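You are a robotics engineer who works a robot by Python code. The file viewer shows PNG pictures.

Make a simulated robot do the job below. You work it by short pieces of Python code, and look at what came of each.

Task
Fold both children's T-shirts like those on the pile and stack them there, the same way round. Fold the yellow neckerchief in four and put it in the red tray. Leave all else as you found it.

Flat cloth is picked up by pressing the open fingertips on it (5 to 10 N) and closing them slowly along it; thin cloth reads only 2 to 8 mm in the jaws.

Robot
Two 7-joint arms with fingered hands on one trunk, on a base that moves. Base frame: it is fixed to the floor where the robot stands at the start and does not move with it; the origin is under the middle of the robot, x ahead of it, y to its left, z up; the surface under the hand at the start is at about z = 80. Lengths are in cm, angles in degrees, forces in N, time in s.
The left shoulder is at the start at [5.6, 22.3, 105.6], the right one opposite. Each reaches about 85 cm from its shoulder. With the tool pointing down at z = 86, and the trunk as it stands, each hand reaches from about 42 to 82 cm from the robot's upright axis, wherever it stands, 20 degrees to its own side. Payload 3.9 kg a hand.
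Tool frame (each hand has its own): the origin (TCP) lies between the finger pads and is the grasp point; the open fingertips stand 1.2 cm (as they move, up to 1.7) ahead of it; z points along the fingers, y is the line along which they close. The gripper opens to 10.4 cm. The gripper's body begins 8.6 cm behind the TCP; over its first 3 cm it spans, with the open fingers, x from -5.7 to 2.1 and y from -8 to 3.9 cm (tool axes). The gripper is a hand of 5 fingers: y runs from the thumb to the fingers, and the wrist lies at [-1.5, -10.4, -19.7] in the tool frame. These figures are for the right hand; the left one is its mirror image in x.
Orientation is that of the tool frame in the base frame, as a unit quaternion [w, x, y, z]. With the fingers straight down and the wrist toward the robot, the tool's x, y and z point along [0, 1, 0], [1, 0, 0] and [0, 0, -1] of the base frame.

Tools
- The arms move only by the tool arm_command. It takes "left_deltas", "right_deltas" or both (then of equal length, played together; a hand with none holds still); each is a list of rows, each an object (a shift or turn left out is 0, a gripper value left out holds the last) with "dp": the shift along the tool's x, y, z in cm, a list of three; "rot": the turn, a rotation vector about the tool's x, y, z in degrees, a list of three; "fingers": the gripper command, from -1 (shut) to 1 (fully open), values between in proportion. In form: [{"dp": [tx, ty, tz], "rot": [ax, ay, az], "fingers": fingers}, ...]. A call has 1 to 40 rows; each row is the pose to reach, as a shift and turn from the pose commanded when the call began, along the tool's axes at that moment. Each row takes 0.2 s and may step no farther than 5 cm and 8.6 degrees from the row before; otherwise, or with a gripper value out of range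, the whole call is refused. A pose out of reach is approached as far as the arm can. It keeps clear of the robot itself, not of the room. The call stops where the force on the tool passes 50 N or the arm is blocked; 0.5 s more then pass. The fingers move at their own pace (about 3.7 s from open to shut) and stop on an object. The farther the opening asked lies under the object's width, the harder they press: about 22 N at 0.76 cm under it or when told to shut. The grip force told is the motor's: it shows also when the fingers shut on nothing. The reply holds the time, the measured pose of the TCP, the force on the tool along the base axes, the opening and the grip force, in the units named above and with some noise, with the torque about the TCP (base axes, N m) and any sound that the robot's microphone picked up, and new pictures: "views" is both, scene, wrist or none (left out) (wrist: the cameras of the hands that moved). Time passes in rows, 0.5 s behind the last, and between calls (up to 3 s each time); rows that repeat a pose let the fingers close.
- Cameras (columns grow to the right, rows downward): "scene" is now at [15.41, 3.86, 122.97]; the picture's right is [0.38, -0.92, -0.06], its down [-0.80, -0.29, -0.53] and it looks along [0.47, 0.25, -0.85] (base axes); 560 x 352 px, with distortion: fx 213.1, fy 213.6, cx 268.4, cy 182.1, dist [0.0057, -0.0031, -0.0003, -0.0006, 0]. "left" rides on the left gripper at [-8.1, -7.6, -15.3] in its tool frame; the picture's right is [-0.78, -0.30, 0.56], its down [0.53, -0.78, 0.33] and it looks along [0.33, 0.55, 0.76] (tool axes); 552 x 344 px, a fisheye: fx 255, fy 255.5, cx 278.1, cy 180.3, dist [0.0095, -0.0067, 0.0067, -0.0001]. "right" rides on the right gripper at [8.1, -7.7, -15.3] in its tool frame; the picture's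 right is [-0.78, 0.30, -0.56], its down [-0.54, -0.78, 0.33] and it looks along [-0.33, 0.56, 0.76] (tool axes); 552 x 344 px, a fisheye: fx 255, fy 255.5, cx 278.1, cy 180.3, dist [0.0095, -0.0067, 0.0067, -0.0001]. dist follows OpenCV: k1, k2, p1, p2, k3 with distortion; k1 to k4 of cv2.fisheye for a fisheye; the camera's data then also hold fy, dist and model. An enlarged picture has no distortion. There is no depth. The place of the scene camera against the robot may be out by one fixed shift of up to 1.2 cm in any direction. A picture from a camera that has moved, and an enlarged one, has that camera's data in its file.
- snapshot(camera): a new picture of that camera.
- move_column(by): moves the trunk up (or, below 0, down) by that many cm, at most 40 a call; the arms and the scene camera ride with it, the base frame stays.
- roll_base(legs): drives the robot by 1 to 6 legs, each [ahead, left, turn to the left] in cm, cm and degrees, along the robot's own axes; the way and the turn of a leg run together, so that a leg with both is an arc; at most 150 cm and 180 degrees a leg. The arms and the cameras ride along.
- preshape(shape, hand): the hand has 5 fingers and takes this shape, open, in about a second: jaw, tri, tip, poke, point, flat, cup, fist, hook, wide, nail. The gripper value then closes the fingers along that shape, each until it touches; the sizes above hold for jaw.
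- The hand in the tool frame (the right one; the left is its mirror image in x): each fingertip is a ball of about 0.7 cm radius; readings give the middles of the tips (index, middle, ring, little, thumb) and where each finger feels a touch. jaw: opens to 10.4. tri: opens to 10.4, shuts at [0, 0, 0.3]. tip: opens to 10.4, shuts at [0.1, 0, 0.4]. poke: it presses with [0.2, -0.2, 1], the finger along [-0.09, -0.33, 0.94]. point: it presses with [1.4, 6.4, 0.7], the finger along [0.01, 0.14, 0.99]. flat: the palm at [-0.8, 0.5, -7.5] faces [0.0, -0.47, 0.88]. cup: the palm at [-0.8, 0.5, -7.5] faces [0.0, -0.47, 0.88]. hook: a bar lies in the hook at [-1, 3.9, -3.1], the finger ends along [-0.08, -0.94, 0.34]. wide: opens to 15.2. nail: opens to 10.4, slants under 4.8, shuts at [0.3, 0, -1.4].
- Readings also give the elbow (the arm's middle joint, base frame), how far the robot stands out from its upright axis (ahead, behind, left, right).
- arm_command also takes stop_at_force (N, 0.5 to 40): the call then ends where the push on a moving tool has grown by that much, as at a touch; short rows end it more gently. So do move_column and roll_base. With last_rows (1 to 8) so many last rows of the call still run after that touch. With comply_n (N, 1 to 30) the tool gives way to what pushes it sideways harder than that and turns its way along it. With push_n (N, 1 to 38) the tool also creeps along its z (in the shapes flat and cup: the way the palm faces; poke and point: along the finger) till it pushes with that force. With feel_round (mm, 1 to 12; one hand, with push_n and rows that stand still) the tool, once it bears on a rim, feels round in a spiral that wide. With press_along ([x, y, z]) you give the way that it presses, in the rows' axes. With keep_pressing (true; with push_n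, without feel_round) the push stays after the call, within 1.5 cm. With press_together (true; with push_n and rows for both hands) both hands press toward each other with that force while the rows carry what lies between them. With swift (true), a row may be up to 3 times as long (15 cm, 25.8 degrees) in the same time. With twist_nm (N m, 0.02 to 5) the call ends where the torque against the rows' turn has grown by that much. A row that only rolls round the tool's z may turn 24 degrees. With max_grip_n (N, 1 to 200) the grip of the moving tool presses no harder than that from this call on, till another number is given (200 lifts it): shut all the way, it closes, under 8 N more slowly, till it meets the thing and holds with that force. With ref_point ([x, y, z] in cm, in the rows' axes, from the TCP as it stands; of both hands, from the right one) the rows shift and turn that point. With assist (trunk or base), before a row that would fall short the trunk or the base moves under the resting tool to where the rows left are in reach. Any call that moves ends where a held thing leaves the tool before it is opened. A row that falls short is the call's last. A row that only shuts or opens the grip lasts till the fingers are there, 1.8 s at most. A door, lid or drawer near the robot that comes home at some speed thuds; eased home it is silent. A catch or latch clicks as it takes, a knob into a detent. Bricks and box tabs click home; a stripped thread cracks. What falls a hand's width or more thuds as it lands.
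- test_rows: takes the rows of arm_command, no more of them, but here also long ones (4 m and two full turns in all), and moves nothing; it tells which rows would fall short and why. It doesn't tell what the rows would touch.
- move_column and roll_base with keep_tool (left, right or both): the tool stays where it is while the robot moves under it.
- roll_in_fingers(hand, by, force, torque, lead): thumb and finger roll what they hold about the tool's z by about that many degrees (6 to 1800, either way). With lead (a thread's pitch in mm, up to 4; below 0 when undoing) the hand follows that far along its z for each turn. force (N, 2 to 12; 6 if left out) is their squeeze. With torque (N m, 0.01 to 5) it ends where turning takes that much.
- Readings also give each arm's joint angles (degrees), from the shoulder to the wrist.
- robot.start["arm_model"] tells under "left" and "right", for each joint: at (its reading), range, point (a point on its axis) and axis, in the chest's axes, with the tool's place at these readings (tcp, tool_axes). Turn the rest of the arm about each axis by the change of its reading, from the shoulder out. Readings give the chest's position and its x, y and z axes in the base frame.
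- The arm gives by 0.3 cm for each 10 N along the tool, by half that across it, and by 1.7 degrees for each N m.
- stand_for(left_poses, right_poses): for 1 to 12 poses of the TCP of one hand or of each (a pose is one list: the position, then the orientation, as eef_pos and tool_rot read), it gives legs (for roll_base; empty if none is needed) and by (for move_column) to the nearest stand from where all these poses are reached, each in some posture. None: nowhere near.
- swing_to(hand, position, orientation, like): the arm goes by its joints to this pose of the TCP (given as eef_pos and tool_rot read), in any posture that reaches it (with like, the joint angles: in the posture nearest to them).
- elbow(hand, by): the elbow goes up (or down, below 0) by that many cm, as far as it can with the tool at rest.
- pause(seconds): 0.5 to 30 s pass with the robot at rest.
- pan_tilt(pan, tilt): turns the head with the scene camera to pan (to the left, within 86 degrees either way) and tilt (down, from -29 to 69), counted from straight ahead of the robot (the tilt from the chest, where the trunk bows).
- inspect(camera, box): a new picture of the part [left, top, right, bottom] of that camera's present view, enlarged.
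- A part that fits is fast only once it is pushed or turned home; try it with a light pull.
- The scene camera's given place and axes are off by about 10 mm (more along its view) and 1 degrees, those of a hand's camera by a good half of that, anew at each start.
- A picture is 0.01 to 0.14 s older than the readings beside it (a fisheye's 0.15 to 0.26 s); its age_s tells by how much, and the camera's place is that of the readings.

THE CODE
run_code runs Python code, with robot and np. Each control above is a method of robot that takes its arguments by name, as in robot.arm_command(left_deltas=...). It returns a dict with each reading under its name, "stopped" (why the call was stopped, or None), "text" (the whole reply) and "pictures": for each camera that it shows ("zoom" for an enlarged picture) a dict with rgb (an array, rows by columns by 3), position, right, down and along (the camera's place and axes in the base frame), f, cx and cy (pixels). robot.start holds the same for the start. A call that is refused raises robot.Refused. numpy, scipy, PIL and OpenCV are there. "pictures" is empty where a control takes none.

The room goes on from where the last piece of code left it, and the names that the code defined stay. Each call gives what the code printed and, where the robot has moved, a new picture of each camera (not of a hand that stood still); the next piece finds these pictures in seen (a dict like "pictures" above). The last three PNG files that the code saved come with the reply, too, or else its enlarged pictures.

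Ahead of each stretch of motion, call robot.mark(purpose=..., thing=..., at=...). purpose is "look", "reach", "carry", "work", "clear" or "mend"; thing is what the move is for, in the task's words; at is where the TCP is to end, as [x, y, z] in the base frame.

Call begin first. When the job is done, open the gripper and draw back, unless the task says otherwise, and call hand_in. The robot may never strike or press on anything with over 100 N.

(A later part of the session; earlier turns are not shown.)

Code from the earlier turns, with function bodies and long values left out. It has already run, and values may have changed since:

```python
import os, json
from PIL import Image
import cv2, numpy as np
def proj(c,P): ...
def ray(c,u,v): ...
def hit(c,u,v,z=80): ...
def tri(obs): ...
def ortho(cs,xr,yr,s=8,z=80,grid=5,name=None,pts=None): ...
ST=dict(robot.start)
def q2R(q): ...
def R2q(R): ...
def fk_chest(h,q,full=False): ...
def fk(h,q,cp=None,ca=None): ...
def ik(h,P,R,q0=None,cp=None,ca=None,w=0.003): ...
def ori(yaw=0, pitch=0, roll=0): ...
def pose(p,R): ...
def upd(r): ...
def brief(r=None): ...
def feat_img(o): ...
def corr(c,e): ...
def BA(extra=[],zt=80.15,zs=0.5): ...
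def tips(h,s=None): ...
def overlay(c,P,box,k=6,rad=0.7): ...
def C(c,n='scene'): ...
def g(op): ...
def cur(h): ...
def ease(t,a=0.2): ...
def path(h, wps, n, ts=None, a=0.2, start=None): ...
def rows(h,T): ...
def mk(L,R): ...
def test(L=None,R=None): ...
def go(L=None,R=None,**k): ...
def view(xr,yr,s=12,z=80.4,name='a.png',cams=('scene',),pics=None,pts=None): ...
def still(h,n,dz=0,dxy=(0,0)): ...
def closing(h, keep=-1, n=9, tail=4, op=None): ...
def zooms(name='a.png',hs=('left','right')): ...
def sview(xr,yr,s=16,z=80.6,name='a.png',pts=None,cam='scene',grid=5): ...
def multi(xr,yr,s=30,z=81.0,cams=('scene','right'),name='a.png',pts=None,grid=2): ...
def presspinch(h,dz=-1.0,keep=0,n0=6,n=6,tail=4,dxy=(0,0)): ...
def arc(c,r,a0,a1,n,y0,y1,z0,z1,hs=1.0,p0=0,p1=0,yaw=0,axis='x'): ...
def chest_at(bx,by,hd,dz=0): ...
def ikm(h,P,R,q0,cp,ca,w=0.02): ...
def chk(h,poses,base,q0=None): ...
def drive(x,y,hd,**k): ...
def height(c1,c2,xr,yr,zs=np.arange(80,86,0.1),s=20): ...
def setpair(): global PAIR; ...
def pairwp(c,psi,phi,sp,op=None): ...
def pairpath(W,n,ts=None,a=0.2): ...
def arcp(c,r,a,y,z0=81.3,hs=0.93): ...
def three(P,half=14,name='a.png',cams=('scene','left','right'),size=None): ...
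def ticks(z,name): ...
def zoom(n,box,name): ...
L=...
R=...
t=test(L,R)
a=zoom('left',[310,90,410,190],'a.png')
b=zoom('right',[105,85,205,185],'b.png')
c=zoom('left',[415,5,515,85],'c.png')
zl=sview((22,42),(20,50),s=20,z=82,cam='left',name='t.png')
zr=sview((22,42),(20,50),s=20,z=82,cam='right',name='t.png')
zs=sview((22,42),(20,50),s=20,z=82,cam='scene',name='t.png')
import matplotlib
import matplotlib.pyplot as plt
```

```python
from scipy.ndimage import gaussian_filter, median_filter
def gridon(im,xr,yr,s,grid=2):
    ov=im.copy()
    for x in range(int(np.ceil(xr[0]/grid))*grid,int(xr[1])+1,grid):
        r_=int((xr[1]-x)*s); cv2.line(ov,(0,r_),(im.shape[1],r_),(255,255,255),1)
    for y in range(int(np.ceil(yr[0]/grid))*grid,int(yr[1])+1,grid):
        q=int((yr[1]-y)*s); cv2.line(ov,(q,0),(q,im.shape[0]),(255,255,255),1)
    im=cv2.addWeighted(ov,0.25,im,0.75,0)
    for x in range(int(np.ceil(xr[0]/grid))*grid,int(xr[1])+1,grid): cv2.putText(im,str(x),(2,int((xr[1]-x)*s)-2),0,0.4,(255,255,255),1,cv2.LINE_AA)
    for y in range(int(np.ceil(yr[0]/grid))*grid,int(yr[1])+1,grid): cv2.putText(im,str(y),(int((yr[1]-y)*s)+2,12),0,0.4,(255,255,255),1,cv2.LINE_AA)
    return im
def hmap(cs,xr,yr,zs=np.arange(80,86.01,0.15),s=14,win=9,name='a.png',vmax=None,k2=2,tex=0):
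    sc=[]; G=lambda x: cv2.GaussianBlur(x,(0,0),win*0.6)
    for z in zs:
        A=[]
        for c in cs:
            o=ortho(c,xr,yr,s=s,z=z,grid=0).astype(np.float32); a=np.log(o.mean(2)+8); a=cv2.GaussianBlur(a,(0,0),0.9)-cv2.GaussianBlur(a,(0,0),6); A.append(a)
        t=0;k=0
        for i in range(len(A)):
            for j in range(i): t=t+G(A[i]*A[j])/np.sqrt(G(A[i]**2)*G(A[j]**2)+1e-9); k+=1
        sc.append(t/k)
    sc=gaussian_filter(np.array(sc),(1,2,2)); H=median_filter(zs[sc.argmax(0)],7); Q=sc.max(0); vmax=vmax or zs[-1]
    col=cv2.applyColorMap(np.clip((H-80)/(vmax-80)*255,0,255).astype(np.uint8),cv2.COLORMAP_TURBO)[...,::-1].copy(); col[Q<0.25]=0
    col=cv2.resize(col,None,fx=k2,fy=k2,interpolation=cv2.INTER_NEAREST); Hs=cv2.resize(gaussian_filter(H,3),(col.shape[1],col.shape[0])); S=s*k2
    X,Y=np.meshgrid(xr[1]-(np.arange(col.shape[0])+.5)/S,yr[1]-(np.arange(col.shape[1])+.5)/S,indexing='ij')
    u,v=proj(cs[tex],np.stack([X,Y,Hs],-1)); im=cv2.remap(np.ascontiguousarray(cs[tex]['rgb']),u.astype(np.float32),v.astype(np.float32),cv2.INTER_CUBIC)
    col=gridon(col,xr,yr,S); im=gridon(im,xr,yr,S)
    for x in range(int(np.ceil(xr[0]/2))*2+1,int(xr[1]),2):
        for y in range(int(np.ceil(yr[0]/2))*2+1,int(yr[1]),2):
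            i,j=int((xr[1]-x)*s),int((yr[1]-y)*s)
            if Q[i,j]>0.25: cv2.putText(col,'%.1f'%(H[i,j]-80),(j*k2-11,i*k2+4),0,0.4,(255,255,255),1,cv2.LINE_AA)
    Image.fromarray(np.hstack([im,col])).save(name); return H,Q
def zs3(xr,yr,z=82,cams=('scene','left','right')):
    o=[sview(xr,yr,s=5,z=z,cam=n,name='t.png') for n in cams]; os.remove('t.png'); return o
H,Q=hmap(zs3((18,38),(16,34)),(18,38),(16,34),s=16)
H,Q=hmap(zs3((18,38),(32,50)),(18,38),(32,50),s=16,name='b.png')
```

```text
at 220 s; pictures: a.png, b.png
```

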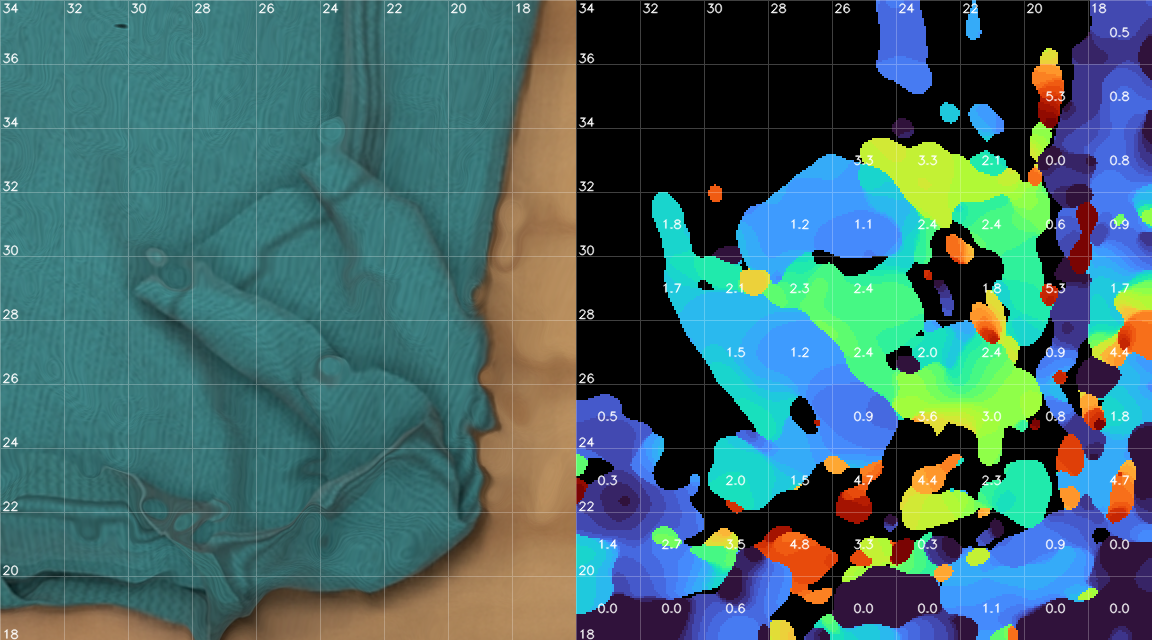

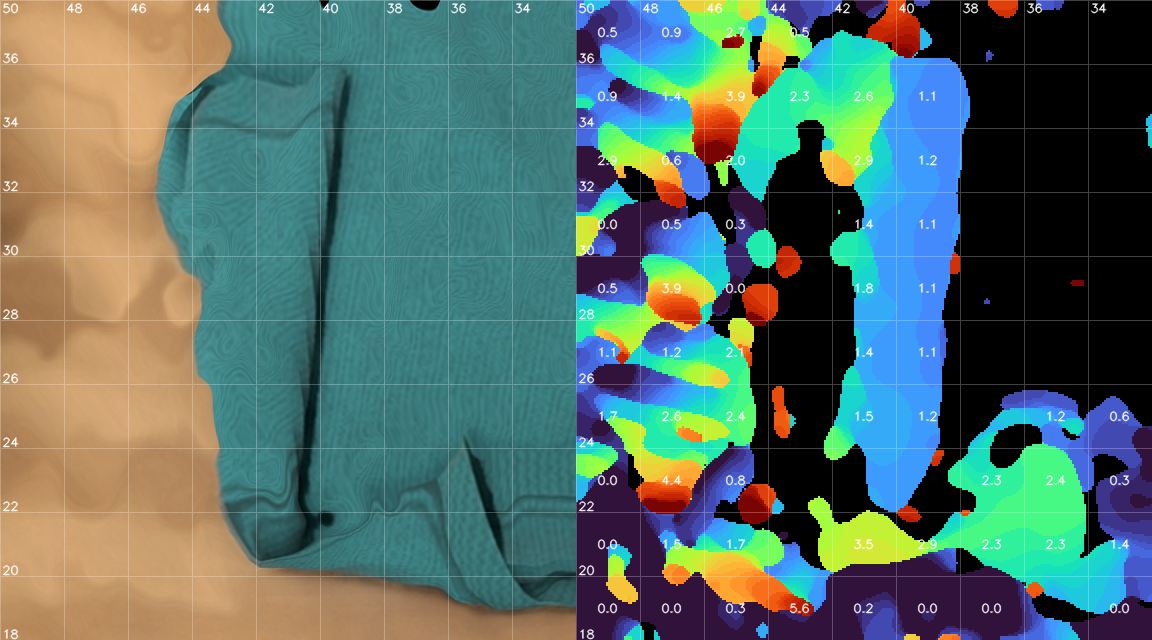

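```python
robot.mark(purpose='mend', thing="teal T-shirt, take both sleeve ends", at=[28.0,26.6,81.9])
oL=ori(-81,0); oR=ori(-24,0)
L=path('left',[([33,44,86.5],ori(-75),5.4),([33.3,42.3,81.85],oL,5.4)],16,ts=[3,4.2])
R=path('right',[([28,25,87],ori(-20),3.0),([28.0,26.7,81.9],oR,3.0)],16,ts=[3,4.2])
t=test(L,R)
if 'every row' in t:
    r=go(L,R,views='both'); zooms('a.png'); print(tips('left'),tips('right'))
```

```text
left max step 1.56 5.5
right max step 2.35 4.9
every row is in reach
left fingertips at the last pose, as now bent (base frame): [[32.9, 40.3, 81.5], [34.6, 40.7, 81.5], [36.3, 40.8, 81.9], [37.8, 40.9, 83.1], [32.9, 44.3, 81.6]]
right fingertips at the last pose, as now bent (base frame): [[29.9, 26.5, 81.5], [29.3, 25.0, 81.5], [28.6, 23.5, 81.9], [28.2, 21.9, 83.1], [26.2, 27.5, 81.6]]
t 224.1 stopped: None
l [33.23, 42.28, 81.96] F [0.1, -0.2, -0.2] op 5.34 g 0.0 q [33.3, 39.3, -51.5, 91.1, 77.5, -61.2, -51.3] el [8.6, 70.0, 105.0]
r [27.93, 26.74, 81.94] F [0.2, -0.1, 0.0] op 2.83 g 0.0 q [24.5, 11.3, -67.6, 104.2, -10.6, -102.7, 86.8] el [7.4, 1.3, 97.1]
[[33.13 38.83 81.58]
 [34.79 39.08 81.48]
 [36.53 39.33 81.99]
 [38.07 39.27 83.13]
 [32.74 45.78 81.69]] [[30.16 26.46 81.52]
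 [29.45 24.84 81.54]
 [28.87 23.41 81.99]
 [28.46 21.75 83.15]
 [25.93 27.66 81.66]]
at 224 s; pictures: scene, right, left, a.png
```

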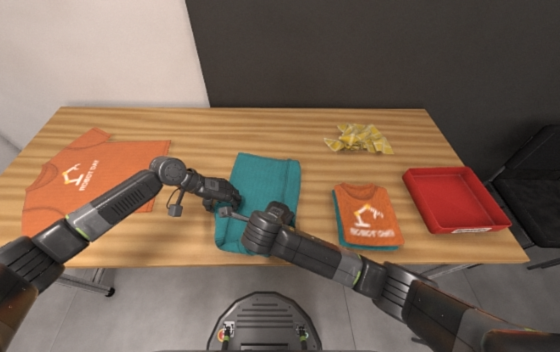

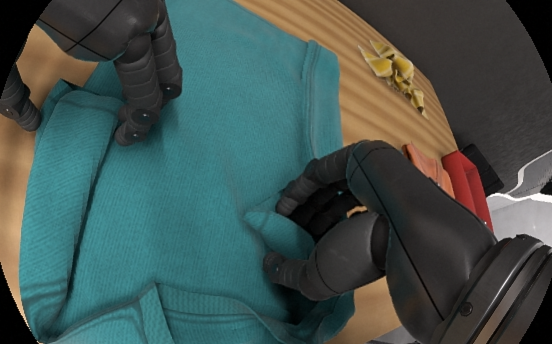

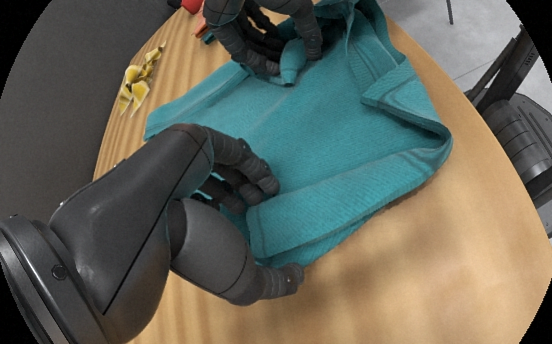

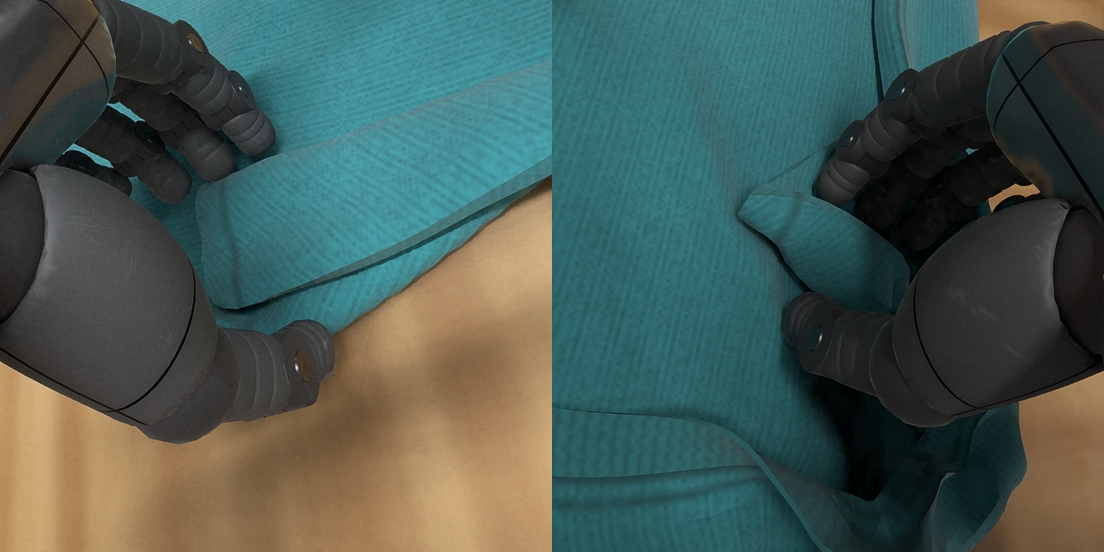

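```python
def closing2(h,n,tot,dz=0,keep=0):
    T=closing(h,keep=keep,n=n,tail=tot-n); return [(p+np.array([0,0,dz])*min(1,(i+1)/2),R,f) for i,(p,R,f) in enumerate(T)]
r=go(closing2('left',10,14,-0.3),closing2('right',8,14,-0.2),views='wrist'); zooms('a.png'); print(tips('left'),tips('right'))
```

```text
t 228.4 stopped: None
l [33.2, 42.31, 81.61] F [0.2, -0.6, 1.3] op 0.67 g 21.9 q [33.1, 39.2, -51.6, 90.7, 77.4, -60.9, -51.7] el [8.5, 70.0, 104.9]
r [27.97, 26.71, 81.78] F [0.0, -0.1, 0.0] op 0.39 g 21.7 q [24.4, 11.4, -67.6, 103.9, -10.6, -102.3, 86.8] el [7.3, 1.2, 97.1]
[[32.79 41.06 81.18]
 [34.44 41.26 81.14]
 [35.96 42.12 81.45]
 [37.51 42.21 82.77]
 [33.22 42.74 81.46]] [[29.3  27.09 81.35]
 [28.25 25.41 81.53]
 [27.22 24.07 81.65]
 [26.79 22.44 82.93]
 [27.93 26.95 81.84]]
at 228 s; pictures: scene, right, left, a.png
```

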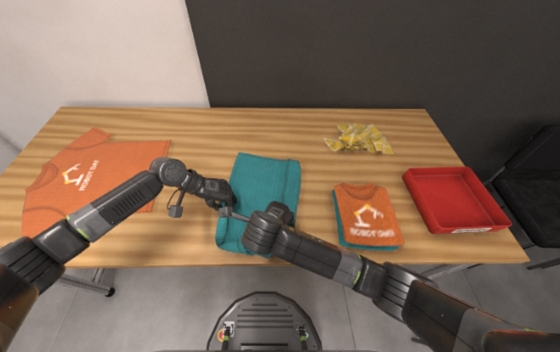

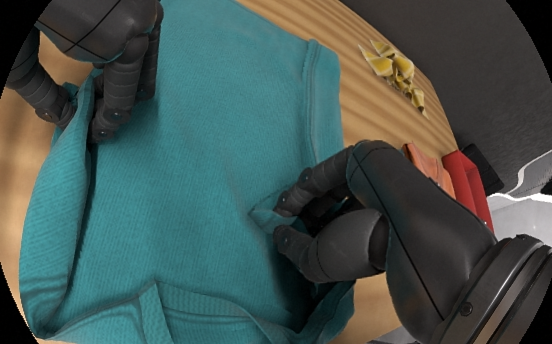

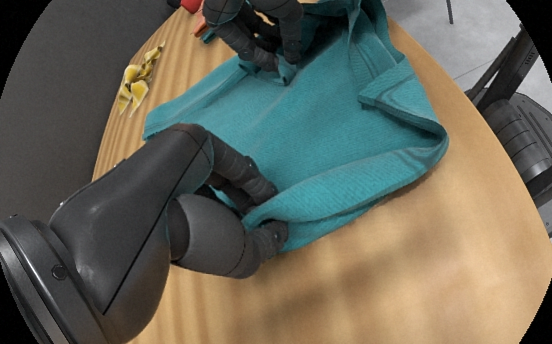

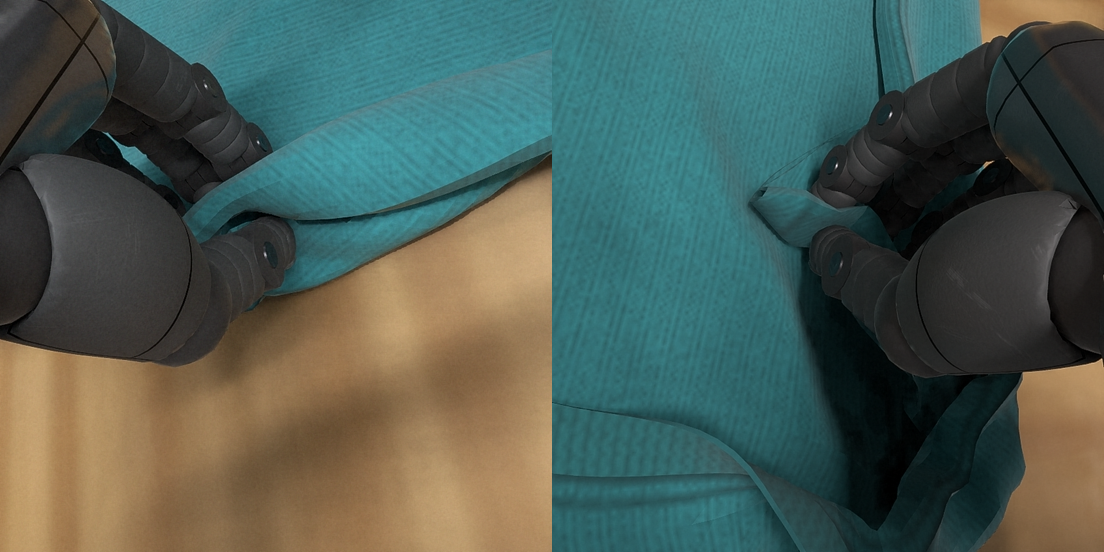

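```python
robot.mark(purpose='mend', thing="teal T-shirt, spread it by the sleeves", at=[52,14.5,118])
L=path('left',[([32.5,45.5,87],ori(-66),0),([35,50,97],ori(-35,4),0),([43,53,108],ori(-20,12),0),([52,54,118],ori(-15,22),0)],26,ts=[8,20,33,46])
R=path('right',[([29,23,88],ori(-12),0),([34,17,97],ori(5,4),0),([43,15,108],ori(12,12),0),([52,14.5,118],ori(15,22),0)],26,ts=[8,20,33,46])
t=test(L,R)
if 'every row' in t:
    r=go(L,R,views='both')
    Image.fromarray(robot.inspect(camera='scene',box=[130,10,400,200])['pictures']['zoom']['rgb']).resize((1120,700)).save('a.png')
```

```text
left max step 2.5 5.8
right max step 2.54 3.2
every row is in reach
left fingertips at the last pose, as now bent (base frame): [[52.9, 53.3, 118.1], [53.3, 54.9, 118.1], [53.1, 56.6, 118.2], [53.2, 58.2, 119.5], [51.5, 54.2, 117.8]]
right fingertips at the last pose, as now bent (base frame): [[52.8, 15.6, 118.1], [52.9, 13.6, 118.1], [52.9, 12.0, 118.1], [53.0, 10.4, 119.4], [51.7, 14.7, 118.0]]
t 234.0 stopped: None
l [51.89, 54.04, 117.97] F [-0.1, -2.0, -0.3] op 0.67 g 21.5 q [57.9, 44.6, -30.5, 99.7, 49.9, -70.0, 18.1] el [14.3, 72.8, 115.0]
r [51.9, 14.5, 118.02] F [0.9, 1.4, -1.2] op 0.37 g 21.9 q [63.9, 31.9, -40.9, 102.1, 36.9, -77.0, 32.0] el [19.5, -10.3, 115.1]
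at 234 s; pictures: scene, right, left, a.png
```

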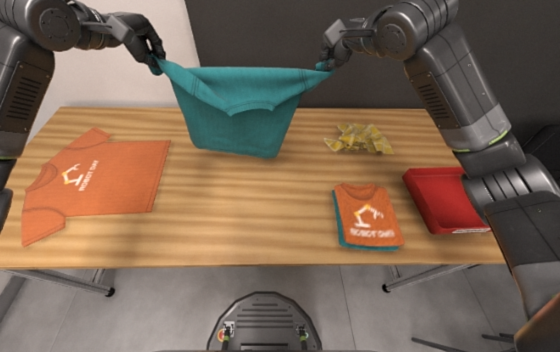

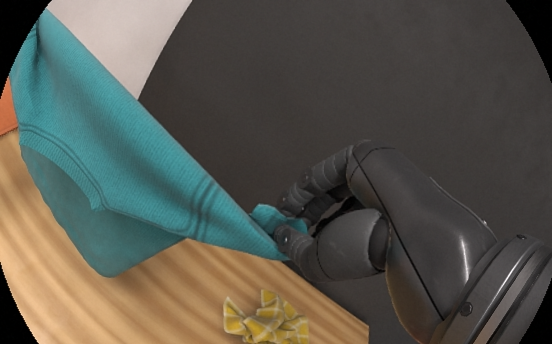

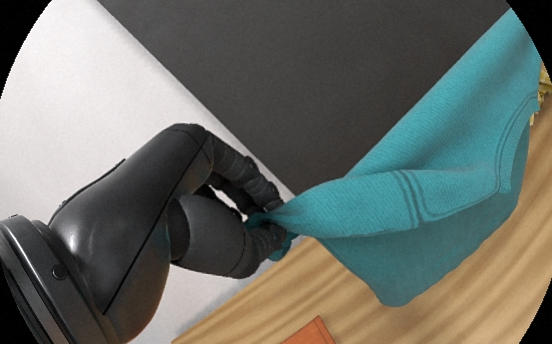

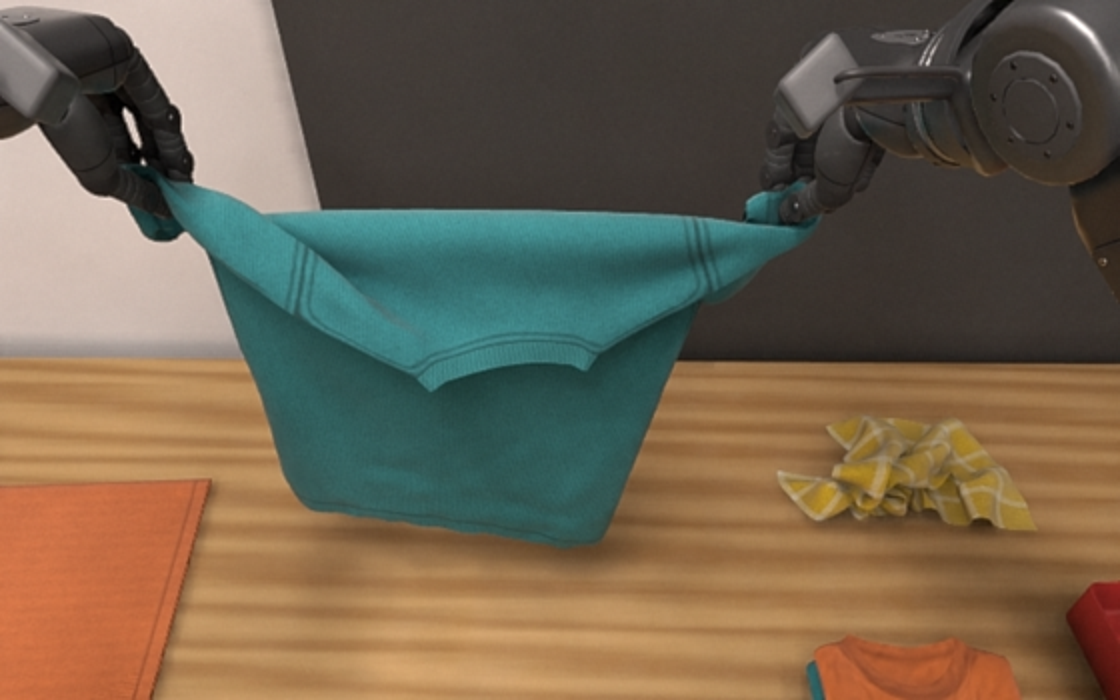

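```python
cs=C(seen['scene']); cl=C(seen['left'],'left'); cr=C(seen['right'],'right')
print('neck tips',tri([(cs,233,114),(cl,499,195),(cr,20,143)]),tri([(cs,271,109),(cr,91,210),(cl,537,92)]))
print('hem',tri([(cs,276,156),(cr,107,276)]),tri([(cs,195,149),(cl,388,305)]))
yl,yr=56.6,17.1
W=[(62,117,28),(67,114,30),(60,109,24),(48,101,14),(38,95,6),(32,92,0)]
ts=[9,15,24,38,50,57]
L=path('left',[([x,yl,z],ori(-15,p),0) for x,z,p in W],30,ts=ts,a=0.12)
R=path('right',[([x,yr,z],ori(15,p),0) for x,z,p in W],30,ts=ts,a=0.12)
t=test(L,R)
if 'every row' in t:
    r=go(L,R,views='both')
    z1=sview((14,76),(6,68),s=14,z=80.5)
```

```text
neck tips (array([ 46.29,  37.61, 108.34]), [0.6846773620111978, 0.48647402831222464, 0.4463976835161592]) (array([ 47.32,  26.9 , 110.3 ]), [0.6361739294504771, 0.5367070240153632, 1.0406582422119206])
hem (array([51.61, 25.05, 87.32]), [0.14512172731302, 0.14512172731301942]) (array([55.05, 54.03, 86.63]), [0.22697173041151658, 0.22697173041149993])
left max step 2.53 1.9
right max step 2.53 1.9
every row is in reach
left fingertips at the last pose, as now bent (base frame): [[33.0, 55.9, 91.7], [33.4, 57.4, 91.7], [33.2, 59.1, 92.0], [33.8, 60.6, 93.3], [31.7, 56.9, 92.1]]
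right fingertips at the last pose, as now bent (base frame): [[32.7, 18.1, 91.6], [33.1, 16.1, 91.7], [33.1, 14.5, 91.9], [33.7, 13.0, 93.2], [31.9, 17.1, 92.0]]
t 241.2 stopped: None
l [31.93, 56.64, 91.99] F [0.0, -2.1, -0.3] op 0.64 g 22.0 q [13.2, 63.8, -29.6, 122.0, 42.7, -58.6, 31.0] el [-1.8, 79.4, 111.8]
r [32.0, 16.98, 91.96] F [0.3, 2.1, -0.5] op 0.37 g 22.4 q [31.1, 38.1, -52.3, 124.1, 22.3, -81.6, 47.0] el [8.1, -13.1, 104.1]
at 241 s; pictures: scene, right, left, a.png
```

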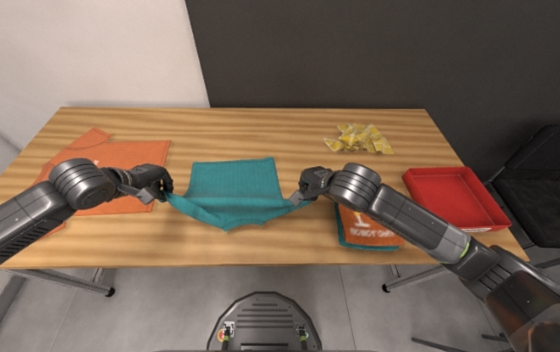

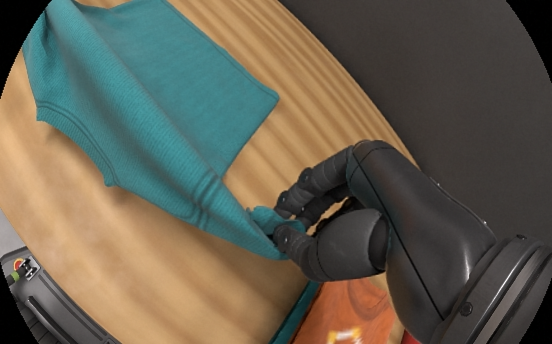

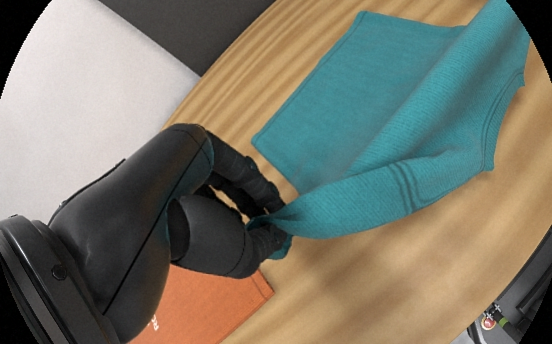

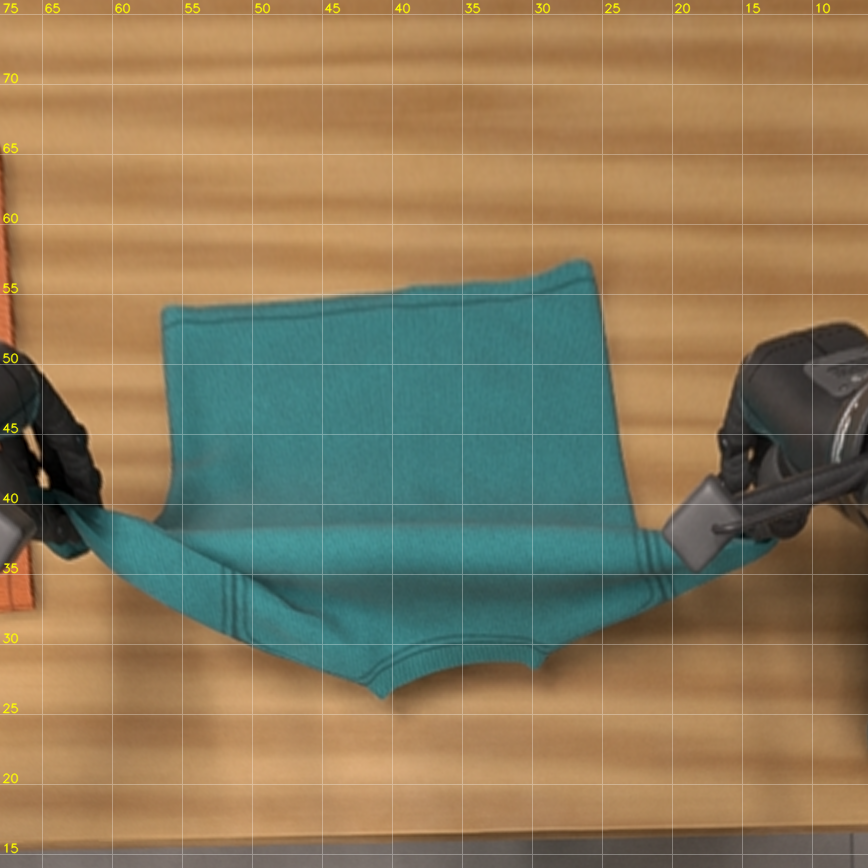

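```python
yl,yr=54.6,15.3
W=[(44,101,10),(55,110,22),(61,114.5,28)]
L=path('left',[([x,yl,z],ori(-15,p),0) for x,z,p in W],13)
R=path('right',[([x,yr,z],ori(15,p),0) for x,z,p in W],13)
r=go(L,R)
r=drive(0.5,33,0); yc=(cur('left')[0][1]+cur('right')[0][1])/2; print(yc)
yl,yr=54.3,14.9
W=[(72,113,32),(72.5,111,32),(64,105,24),(52,97.5,14),(43,93,6),(38.5,91.5,0)]
ts=[6,9,19,33,43,48]
L=path('left',[([x+1.2,yl,z],ori(-15,p),0) for x,z,p in W],26,ts=ts,a=0.12)
R=path('right',[([x-1.2,yr,z],ori(15,p),0) for x,z,p in W],26,ts=ts,a=0.12)
t=test(L,R)
if 'every row' in t:
    r=go(L,R,views='both')
    z1=sview((14,76),(6,68),s=14,z=80.5)
    cs=C(r['pictures']['scene'])
```

```text
t 245.7 stopped: None
l [61.1, 54.54, 114.55] F [-0.2, -1.6, -0.1] op 0.62 g 21.8 q [59.1, 34.9, -31.1, 78.5, 47.3, -54.6, 5.0] el [17.5, 68.4, 113.8]
r [61.07, 15.33, 114.43] F [0.9, 0.8, -1.5] op 0.37 g 22.1 q [63.3, 24.9, -42.7, 82.0, 31.8, -57.5, 24.7] el [21.0, -6.6, 114.1]
t 247.5 stopped: None
l [69.46, 59.07, 114.62] F [-0.2, -1.3, 0.0] op 0.62 g 21.9 q [58.8, 35.0, -31.0, 78.9, 47.1, -54.4, 5.3] el [25.9, 73.3, 113.7]
r [69.16, 19.93, 114.5] F [1.0, 0.8, -1.1] op 0.37 g 21.8 q [63.3, 25.0, -42.7, 82.3, 31.7, -57.7, 24.8] el [29.0, -1.9, 114.1]
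base [0.26, 33.28, 0.2]
39.5
left max step 2.61 2.5
right max step 2.61 2.5
every row is in reach
left fingertips at the last pose, as now bent (base frame): [[40.8, 53.6, 91.0], [41.2, 55.1, 91.0], [41.0, 56.8, 91.3], [41.6, 58.3, 92.6], [39.5, 54.6, 91.4]]
right fingertips at the last pose, as now bent (base frame): [[38.2, 16.1, 91.0], [38.5, 14.1, 91.1], [38.5, 12.4, 91.3], [39.1, 10.9, 92.6], [37.3, 15.0, 91.4]]
t 253.0 stopped: None
l [39.68, 54.23, 91.49] F [-0.4, -1.6, -0.3] op 0.62 g 22.2 q [15.6, 49.8, -32.8, 125.8, 30.9, -71.8, 34.7] el [9.1, 79.7, 105.7]
r [37.25, 14.83, 91.43] F [0.3, 1.6, -0.4] op 0.37 g 22.3 q [20.7, 51.4, -44.1, 130.4, 25.8, -73.1, 45.0] el [10.2, -14.0, 106.8]
at 253 s; pictures: scene, right, left, a.png
```

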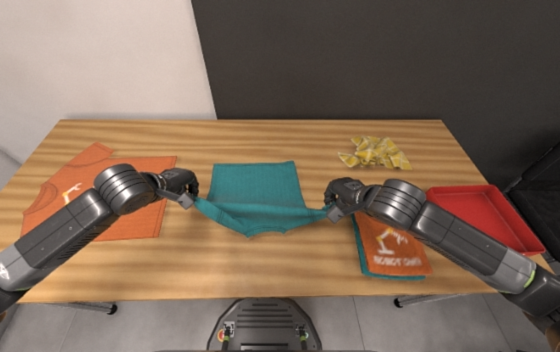

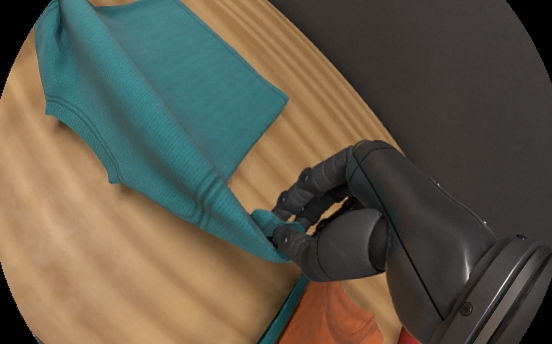

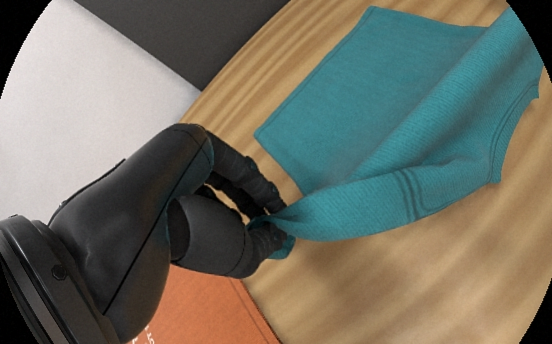

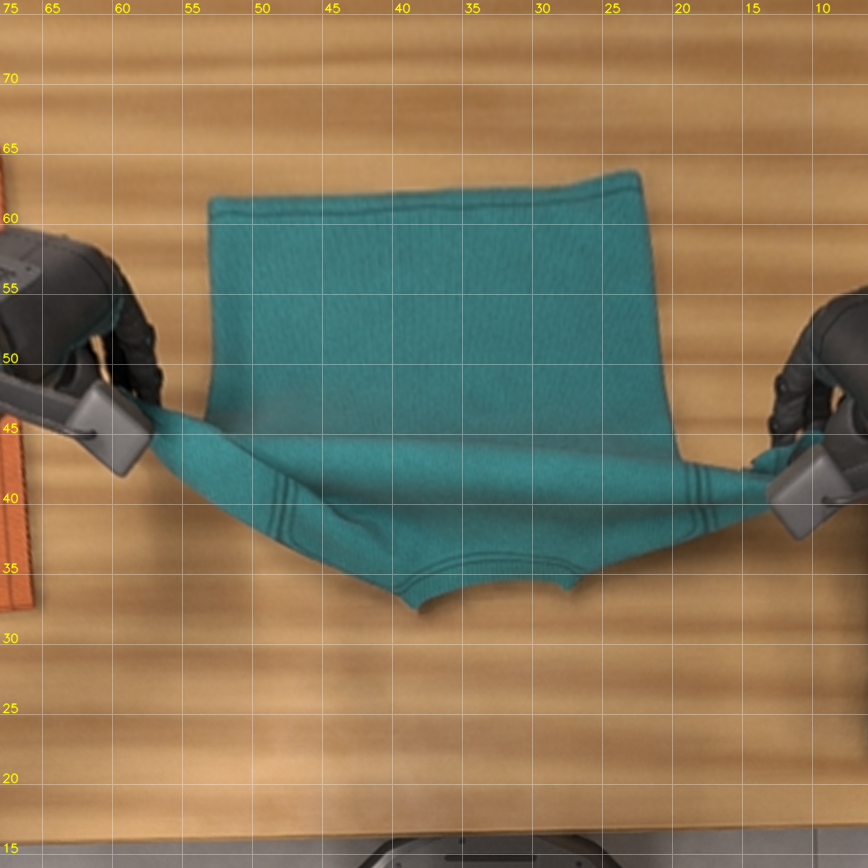

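```python
W=[(41.0,88),(41.5,85),(39,83.2),(32.0,82.8)]
ts=[5,9,13,20]
L=path('left',[([x+1.6,54.6+(0.6 if i==3 else 0),z],ori(-15,0),0) for i,(x,z) in enumerate(W)],18,ts=ts,a=0.12)
R=path('right',[([x-1.2,15.2+(0.6 if i==3 else 0),z],ori(15,0),0) for i,(x,z) in enumerate(W)],18,ts=ts,a=0.12)
t=test(L,R)
if 'every row' in t:
    r=go(L,R,views='both')
    z1=sview((14,70),(6,64),s=16,z=80.5)
```

```text
left max step 1.41 0.0
right max step 1.41 0.1
every row is in reach
left fingertips at the last pose, as now bent (base frame): [[34.7, 54.6, 82.3], [35.1, 56.1, 82.4], [34.9, 57.8, 82.6], [35.6, 59.3, 83.9], [33.4, 55.6, 82.6]]
right fingertips at the last pose, as now bent (base frame): [[31.6, 17.0, 82.4], [32.0, 15.0, 82.5], [32.0, 13.3, 82.7], [32.6, 11.9, 84.1], [30.8, 16.0, 82.8]]
t 257.3 stopped: None
l [33.53, 55.26, 82.86] F [-0.4, -2.1, -0.1] op 0.62 g 21.9 q [-2.9, 51.7, -32.9, 124.7, 16.9, -57.1, 38.5] el [2.2, 80.4, 105.2]
r [30.7, 15.75, 82.91] F [0.5, 2.0, -0.1] op 0.37 g 21.8 q [5.5, 50.9, -49.3, 128.9, 7.6, -64.0, 50.6] el [4.7, -13.7, 104.8]
at 257 s; pictures: scene, right, left, a.png
```

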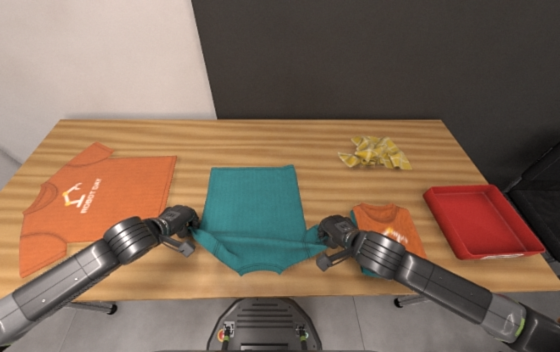

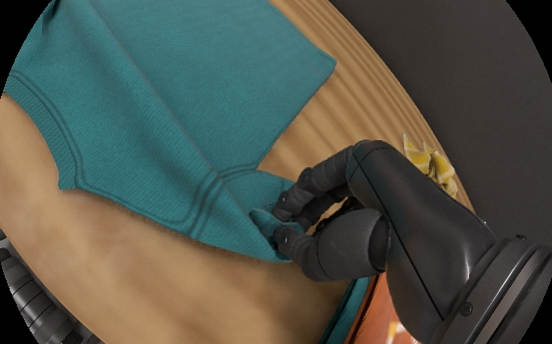

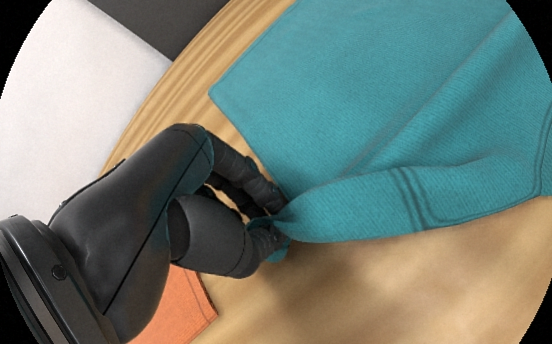

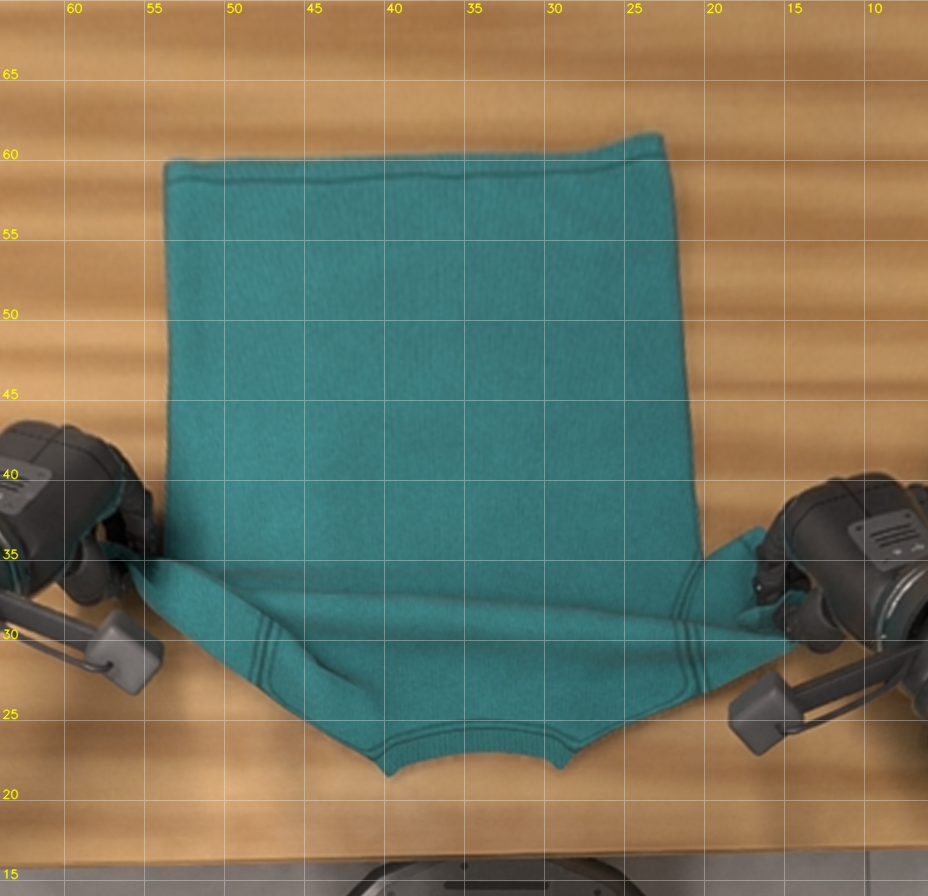

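```python
robot.mark(purpose='mend', thing="teal T-shirt, pull the pleat out by the hem", at=[57.5,24,81.4])
OP=2.4
L=path('left',[([33.5,55.6,82.6],ori(-15),2.4),([34,58,87],ori(-12),2.4),([50,55,89],ori(-3),OP),([57.2,52.3,84.5],ori(0),OP)],24,ts=[5,9,17,23],a=0.1)
R=path('right',[([30.7,15.4,82.6],ori(15),2.4),([31,14,87.5],ori(12),2.4),([50,20,89],ori(3),OP),([58.7,24.2,84.5],ori(0),OP)],24,ts=[5,9,17,23],a=0.1)
t=test(L,R)
if 'every row' in t:
    r=go(L,R,views='both')
    z1=sview((14,70),(6,64),s=16,z=80.5)
    view((48,68),(15,62),s=12,z=80.4,cams=('left','right'),pics=r['pictures'],pts=list(tips('left'))+list(tips('right')),name='b.png')
```

```text
left max step 2.83 1.2
right max step 3.5 1.2
every row is in reach
left fingertips at the last pose, as now bent (base frame): [[58.5, 51.8, 83.7], [58.5, 53.4, 83.8], [57.9, 55.0, 84.0], [58.1, 56.6, 85.3], [57.0, 52.4, 84.0]]
right fingertips at the last pose, as now bent (base frame): [[59.9, 25.3, 83.9], [59.7, 23.3, 84.0], [59.3, 21.7, 84.2], [59.5, 20.1, 85.5], [58.9, 24.6, 84.3]]
t 263.4 stopped: None
l [57.34, 52.36, 84.18] F [0.1, -0.4, 0.4] op 2.37 g 0.0 q [34.6, 24.6, -38.5, 81.0, 19.5, -64.6, 33.0] el [20.0, 67.9, 102.3]
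r [58.9, 24.37, 84.39] F [0.3, 0.1, -0.2] op 2.69 g 0.1 q [42.3, 13.1, -48.7, 72.2, 13.9, -66.3, 42.8] el [24.0, 4.8, 103.4]
at 263 s; pictures: scene, right, left, a.png, b.png
```

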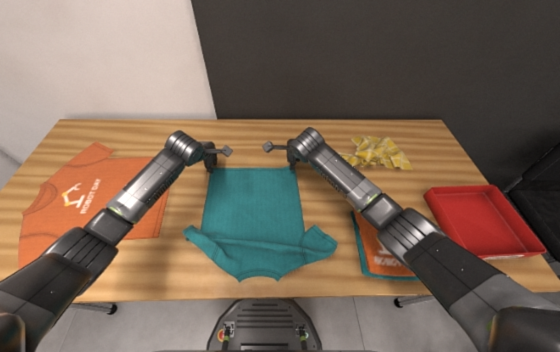

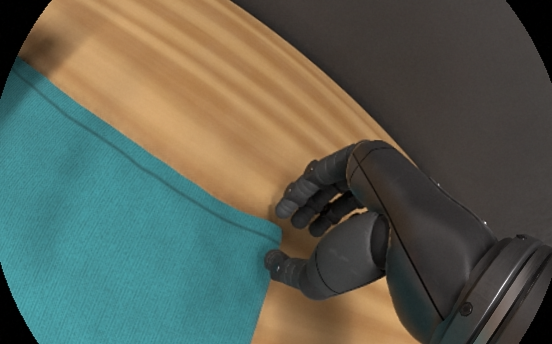

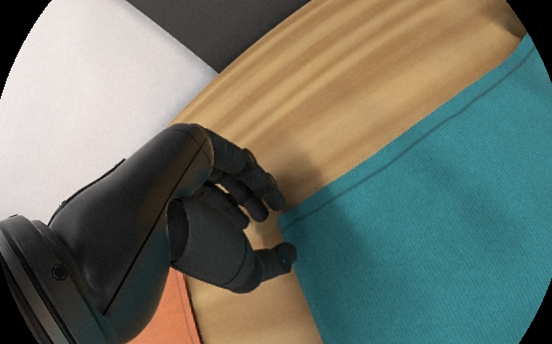

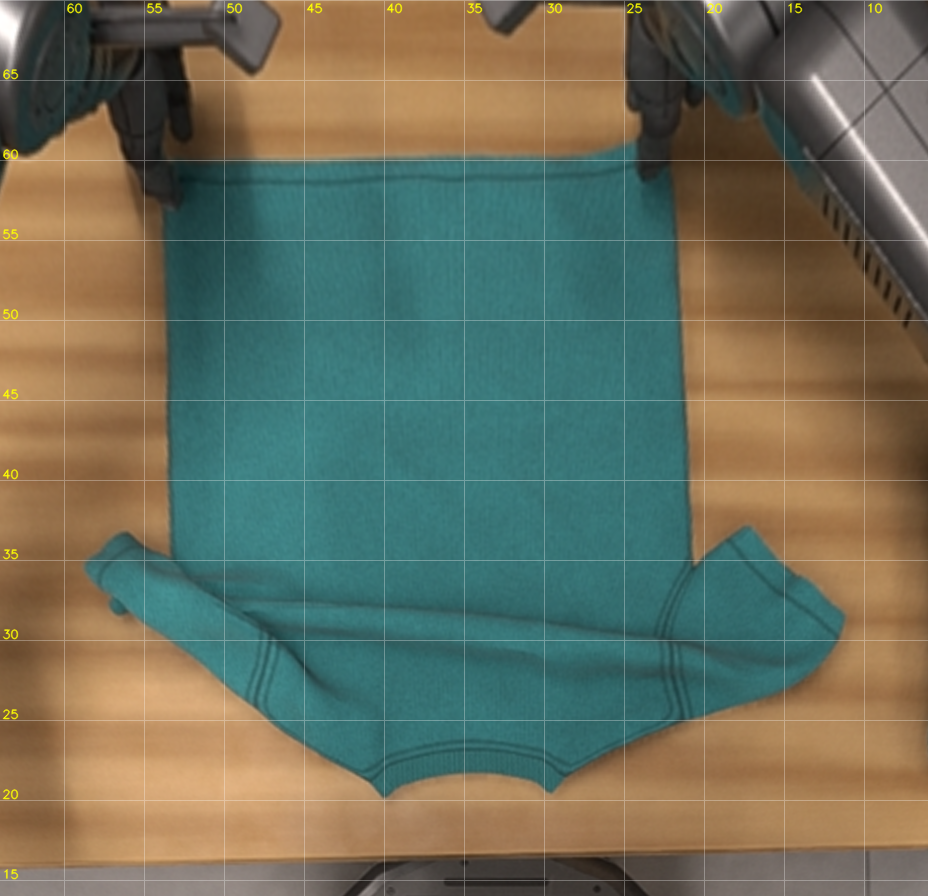

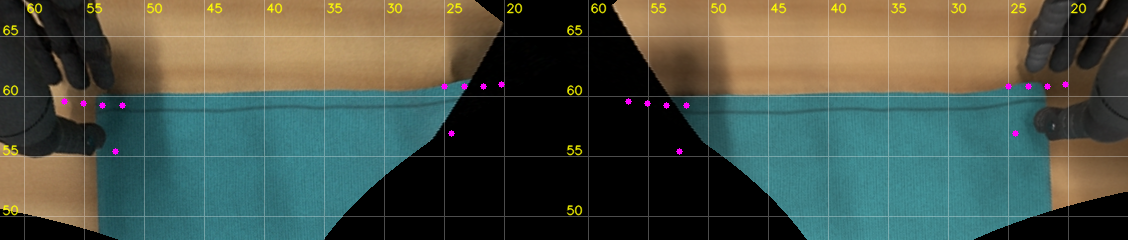

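```python
L=path('left',[([57.0,52.4,82.6],ori(0),OP)],3); R=path('right',[([58.0,23.7,82.6],ori(0),OP)],3)
r=go(L,R)
r=go(presspinch('left',keep=0),presspinch('right',keep=0),push_n=7,views='wrist'); zooms('b.png')
if ST['stopped'] is None and min(ST['left_grip_force'],ST['right_grip_force'])>8:
    L=path('left',[([59,52.2,82.6],ori(0),0),([66,51.2,82.8],ori(0),0)],10); R=path('right',[([60,23.4,82.6],ori(0),0),([66.5,22.3,82.8],ori(0),0)],10)
    r=go(L,R)
    z1=sview((14,74),(6,64),s=15,z=80.5)
```

```text
t 264.4 stopped: None
l [56.98, 52.43, 82.53] F [0.1, 0.1, 0.1] op 2.37 g 0.1 q [33.3, 24.2, -38.6, 79.6, 18.3, -62.6, 33.6] el [19.5, 67.6, 101.8]
r [57.96, 23.7, 82.59] F [0.3, 0.1, 0.0] op 2.69 g 0.1 q [39.9, 14.2, -48.9, 72.9, 12.9, -64.4, 43.5] el [23.0, 4.2, 102.6]
t 268.6 stopped: None
l [57.03, 52.18, 81.32] F [-0.8, -1.7, 7.3] op 0.39 g 22.1 q [32.8, 23.3, -38.8, 77.3, 17.5, -59.9, 33.6] el [19.4, 67.2, 101.5]
r [58.01, 23.76, 81.29] F [-0.4, 0.7, 7.9] op 0.41 g 22.1 q [39.4, 13.4, -49.0, 70.2, 12.1, -61.6, 43.6] el [22.8, 4.6, 102.3]
t 271.0 stopped: None
l [65.91, 51.4, 82.26] F [-0.2, 0.1, 0.2] op 0.23 g 22.8 q [47.9, 12.7, -39.1, 48.9, 21.0, -51.7, 24.4] el [26.5, 61.3, 105.9]
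r [66.51, 22.25, 82.33] F [0.1, 0.2, -0.2] op 0.37 g 22.1 q [52.6, 4.6, -46.4, 41.0, 18.8, -50.3, 32.5] el [28.2, 9.5, 107.6]
at 271 s; pictures: scene, right, left, b.png, a.png
```

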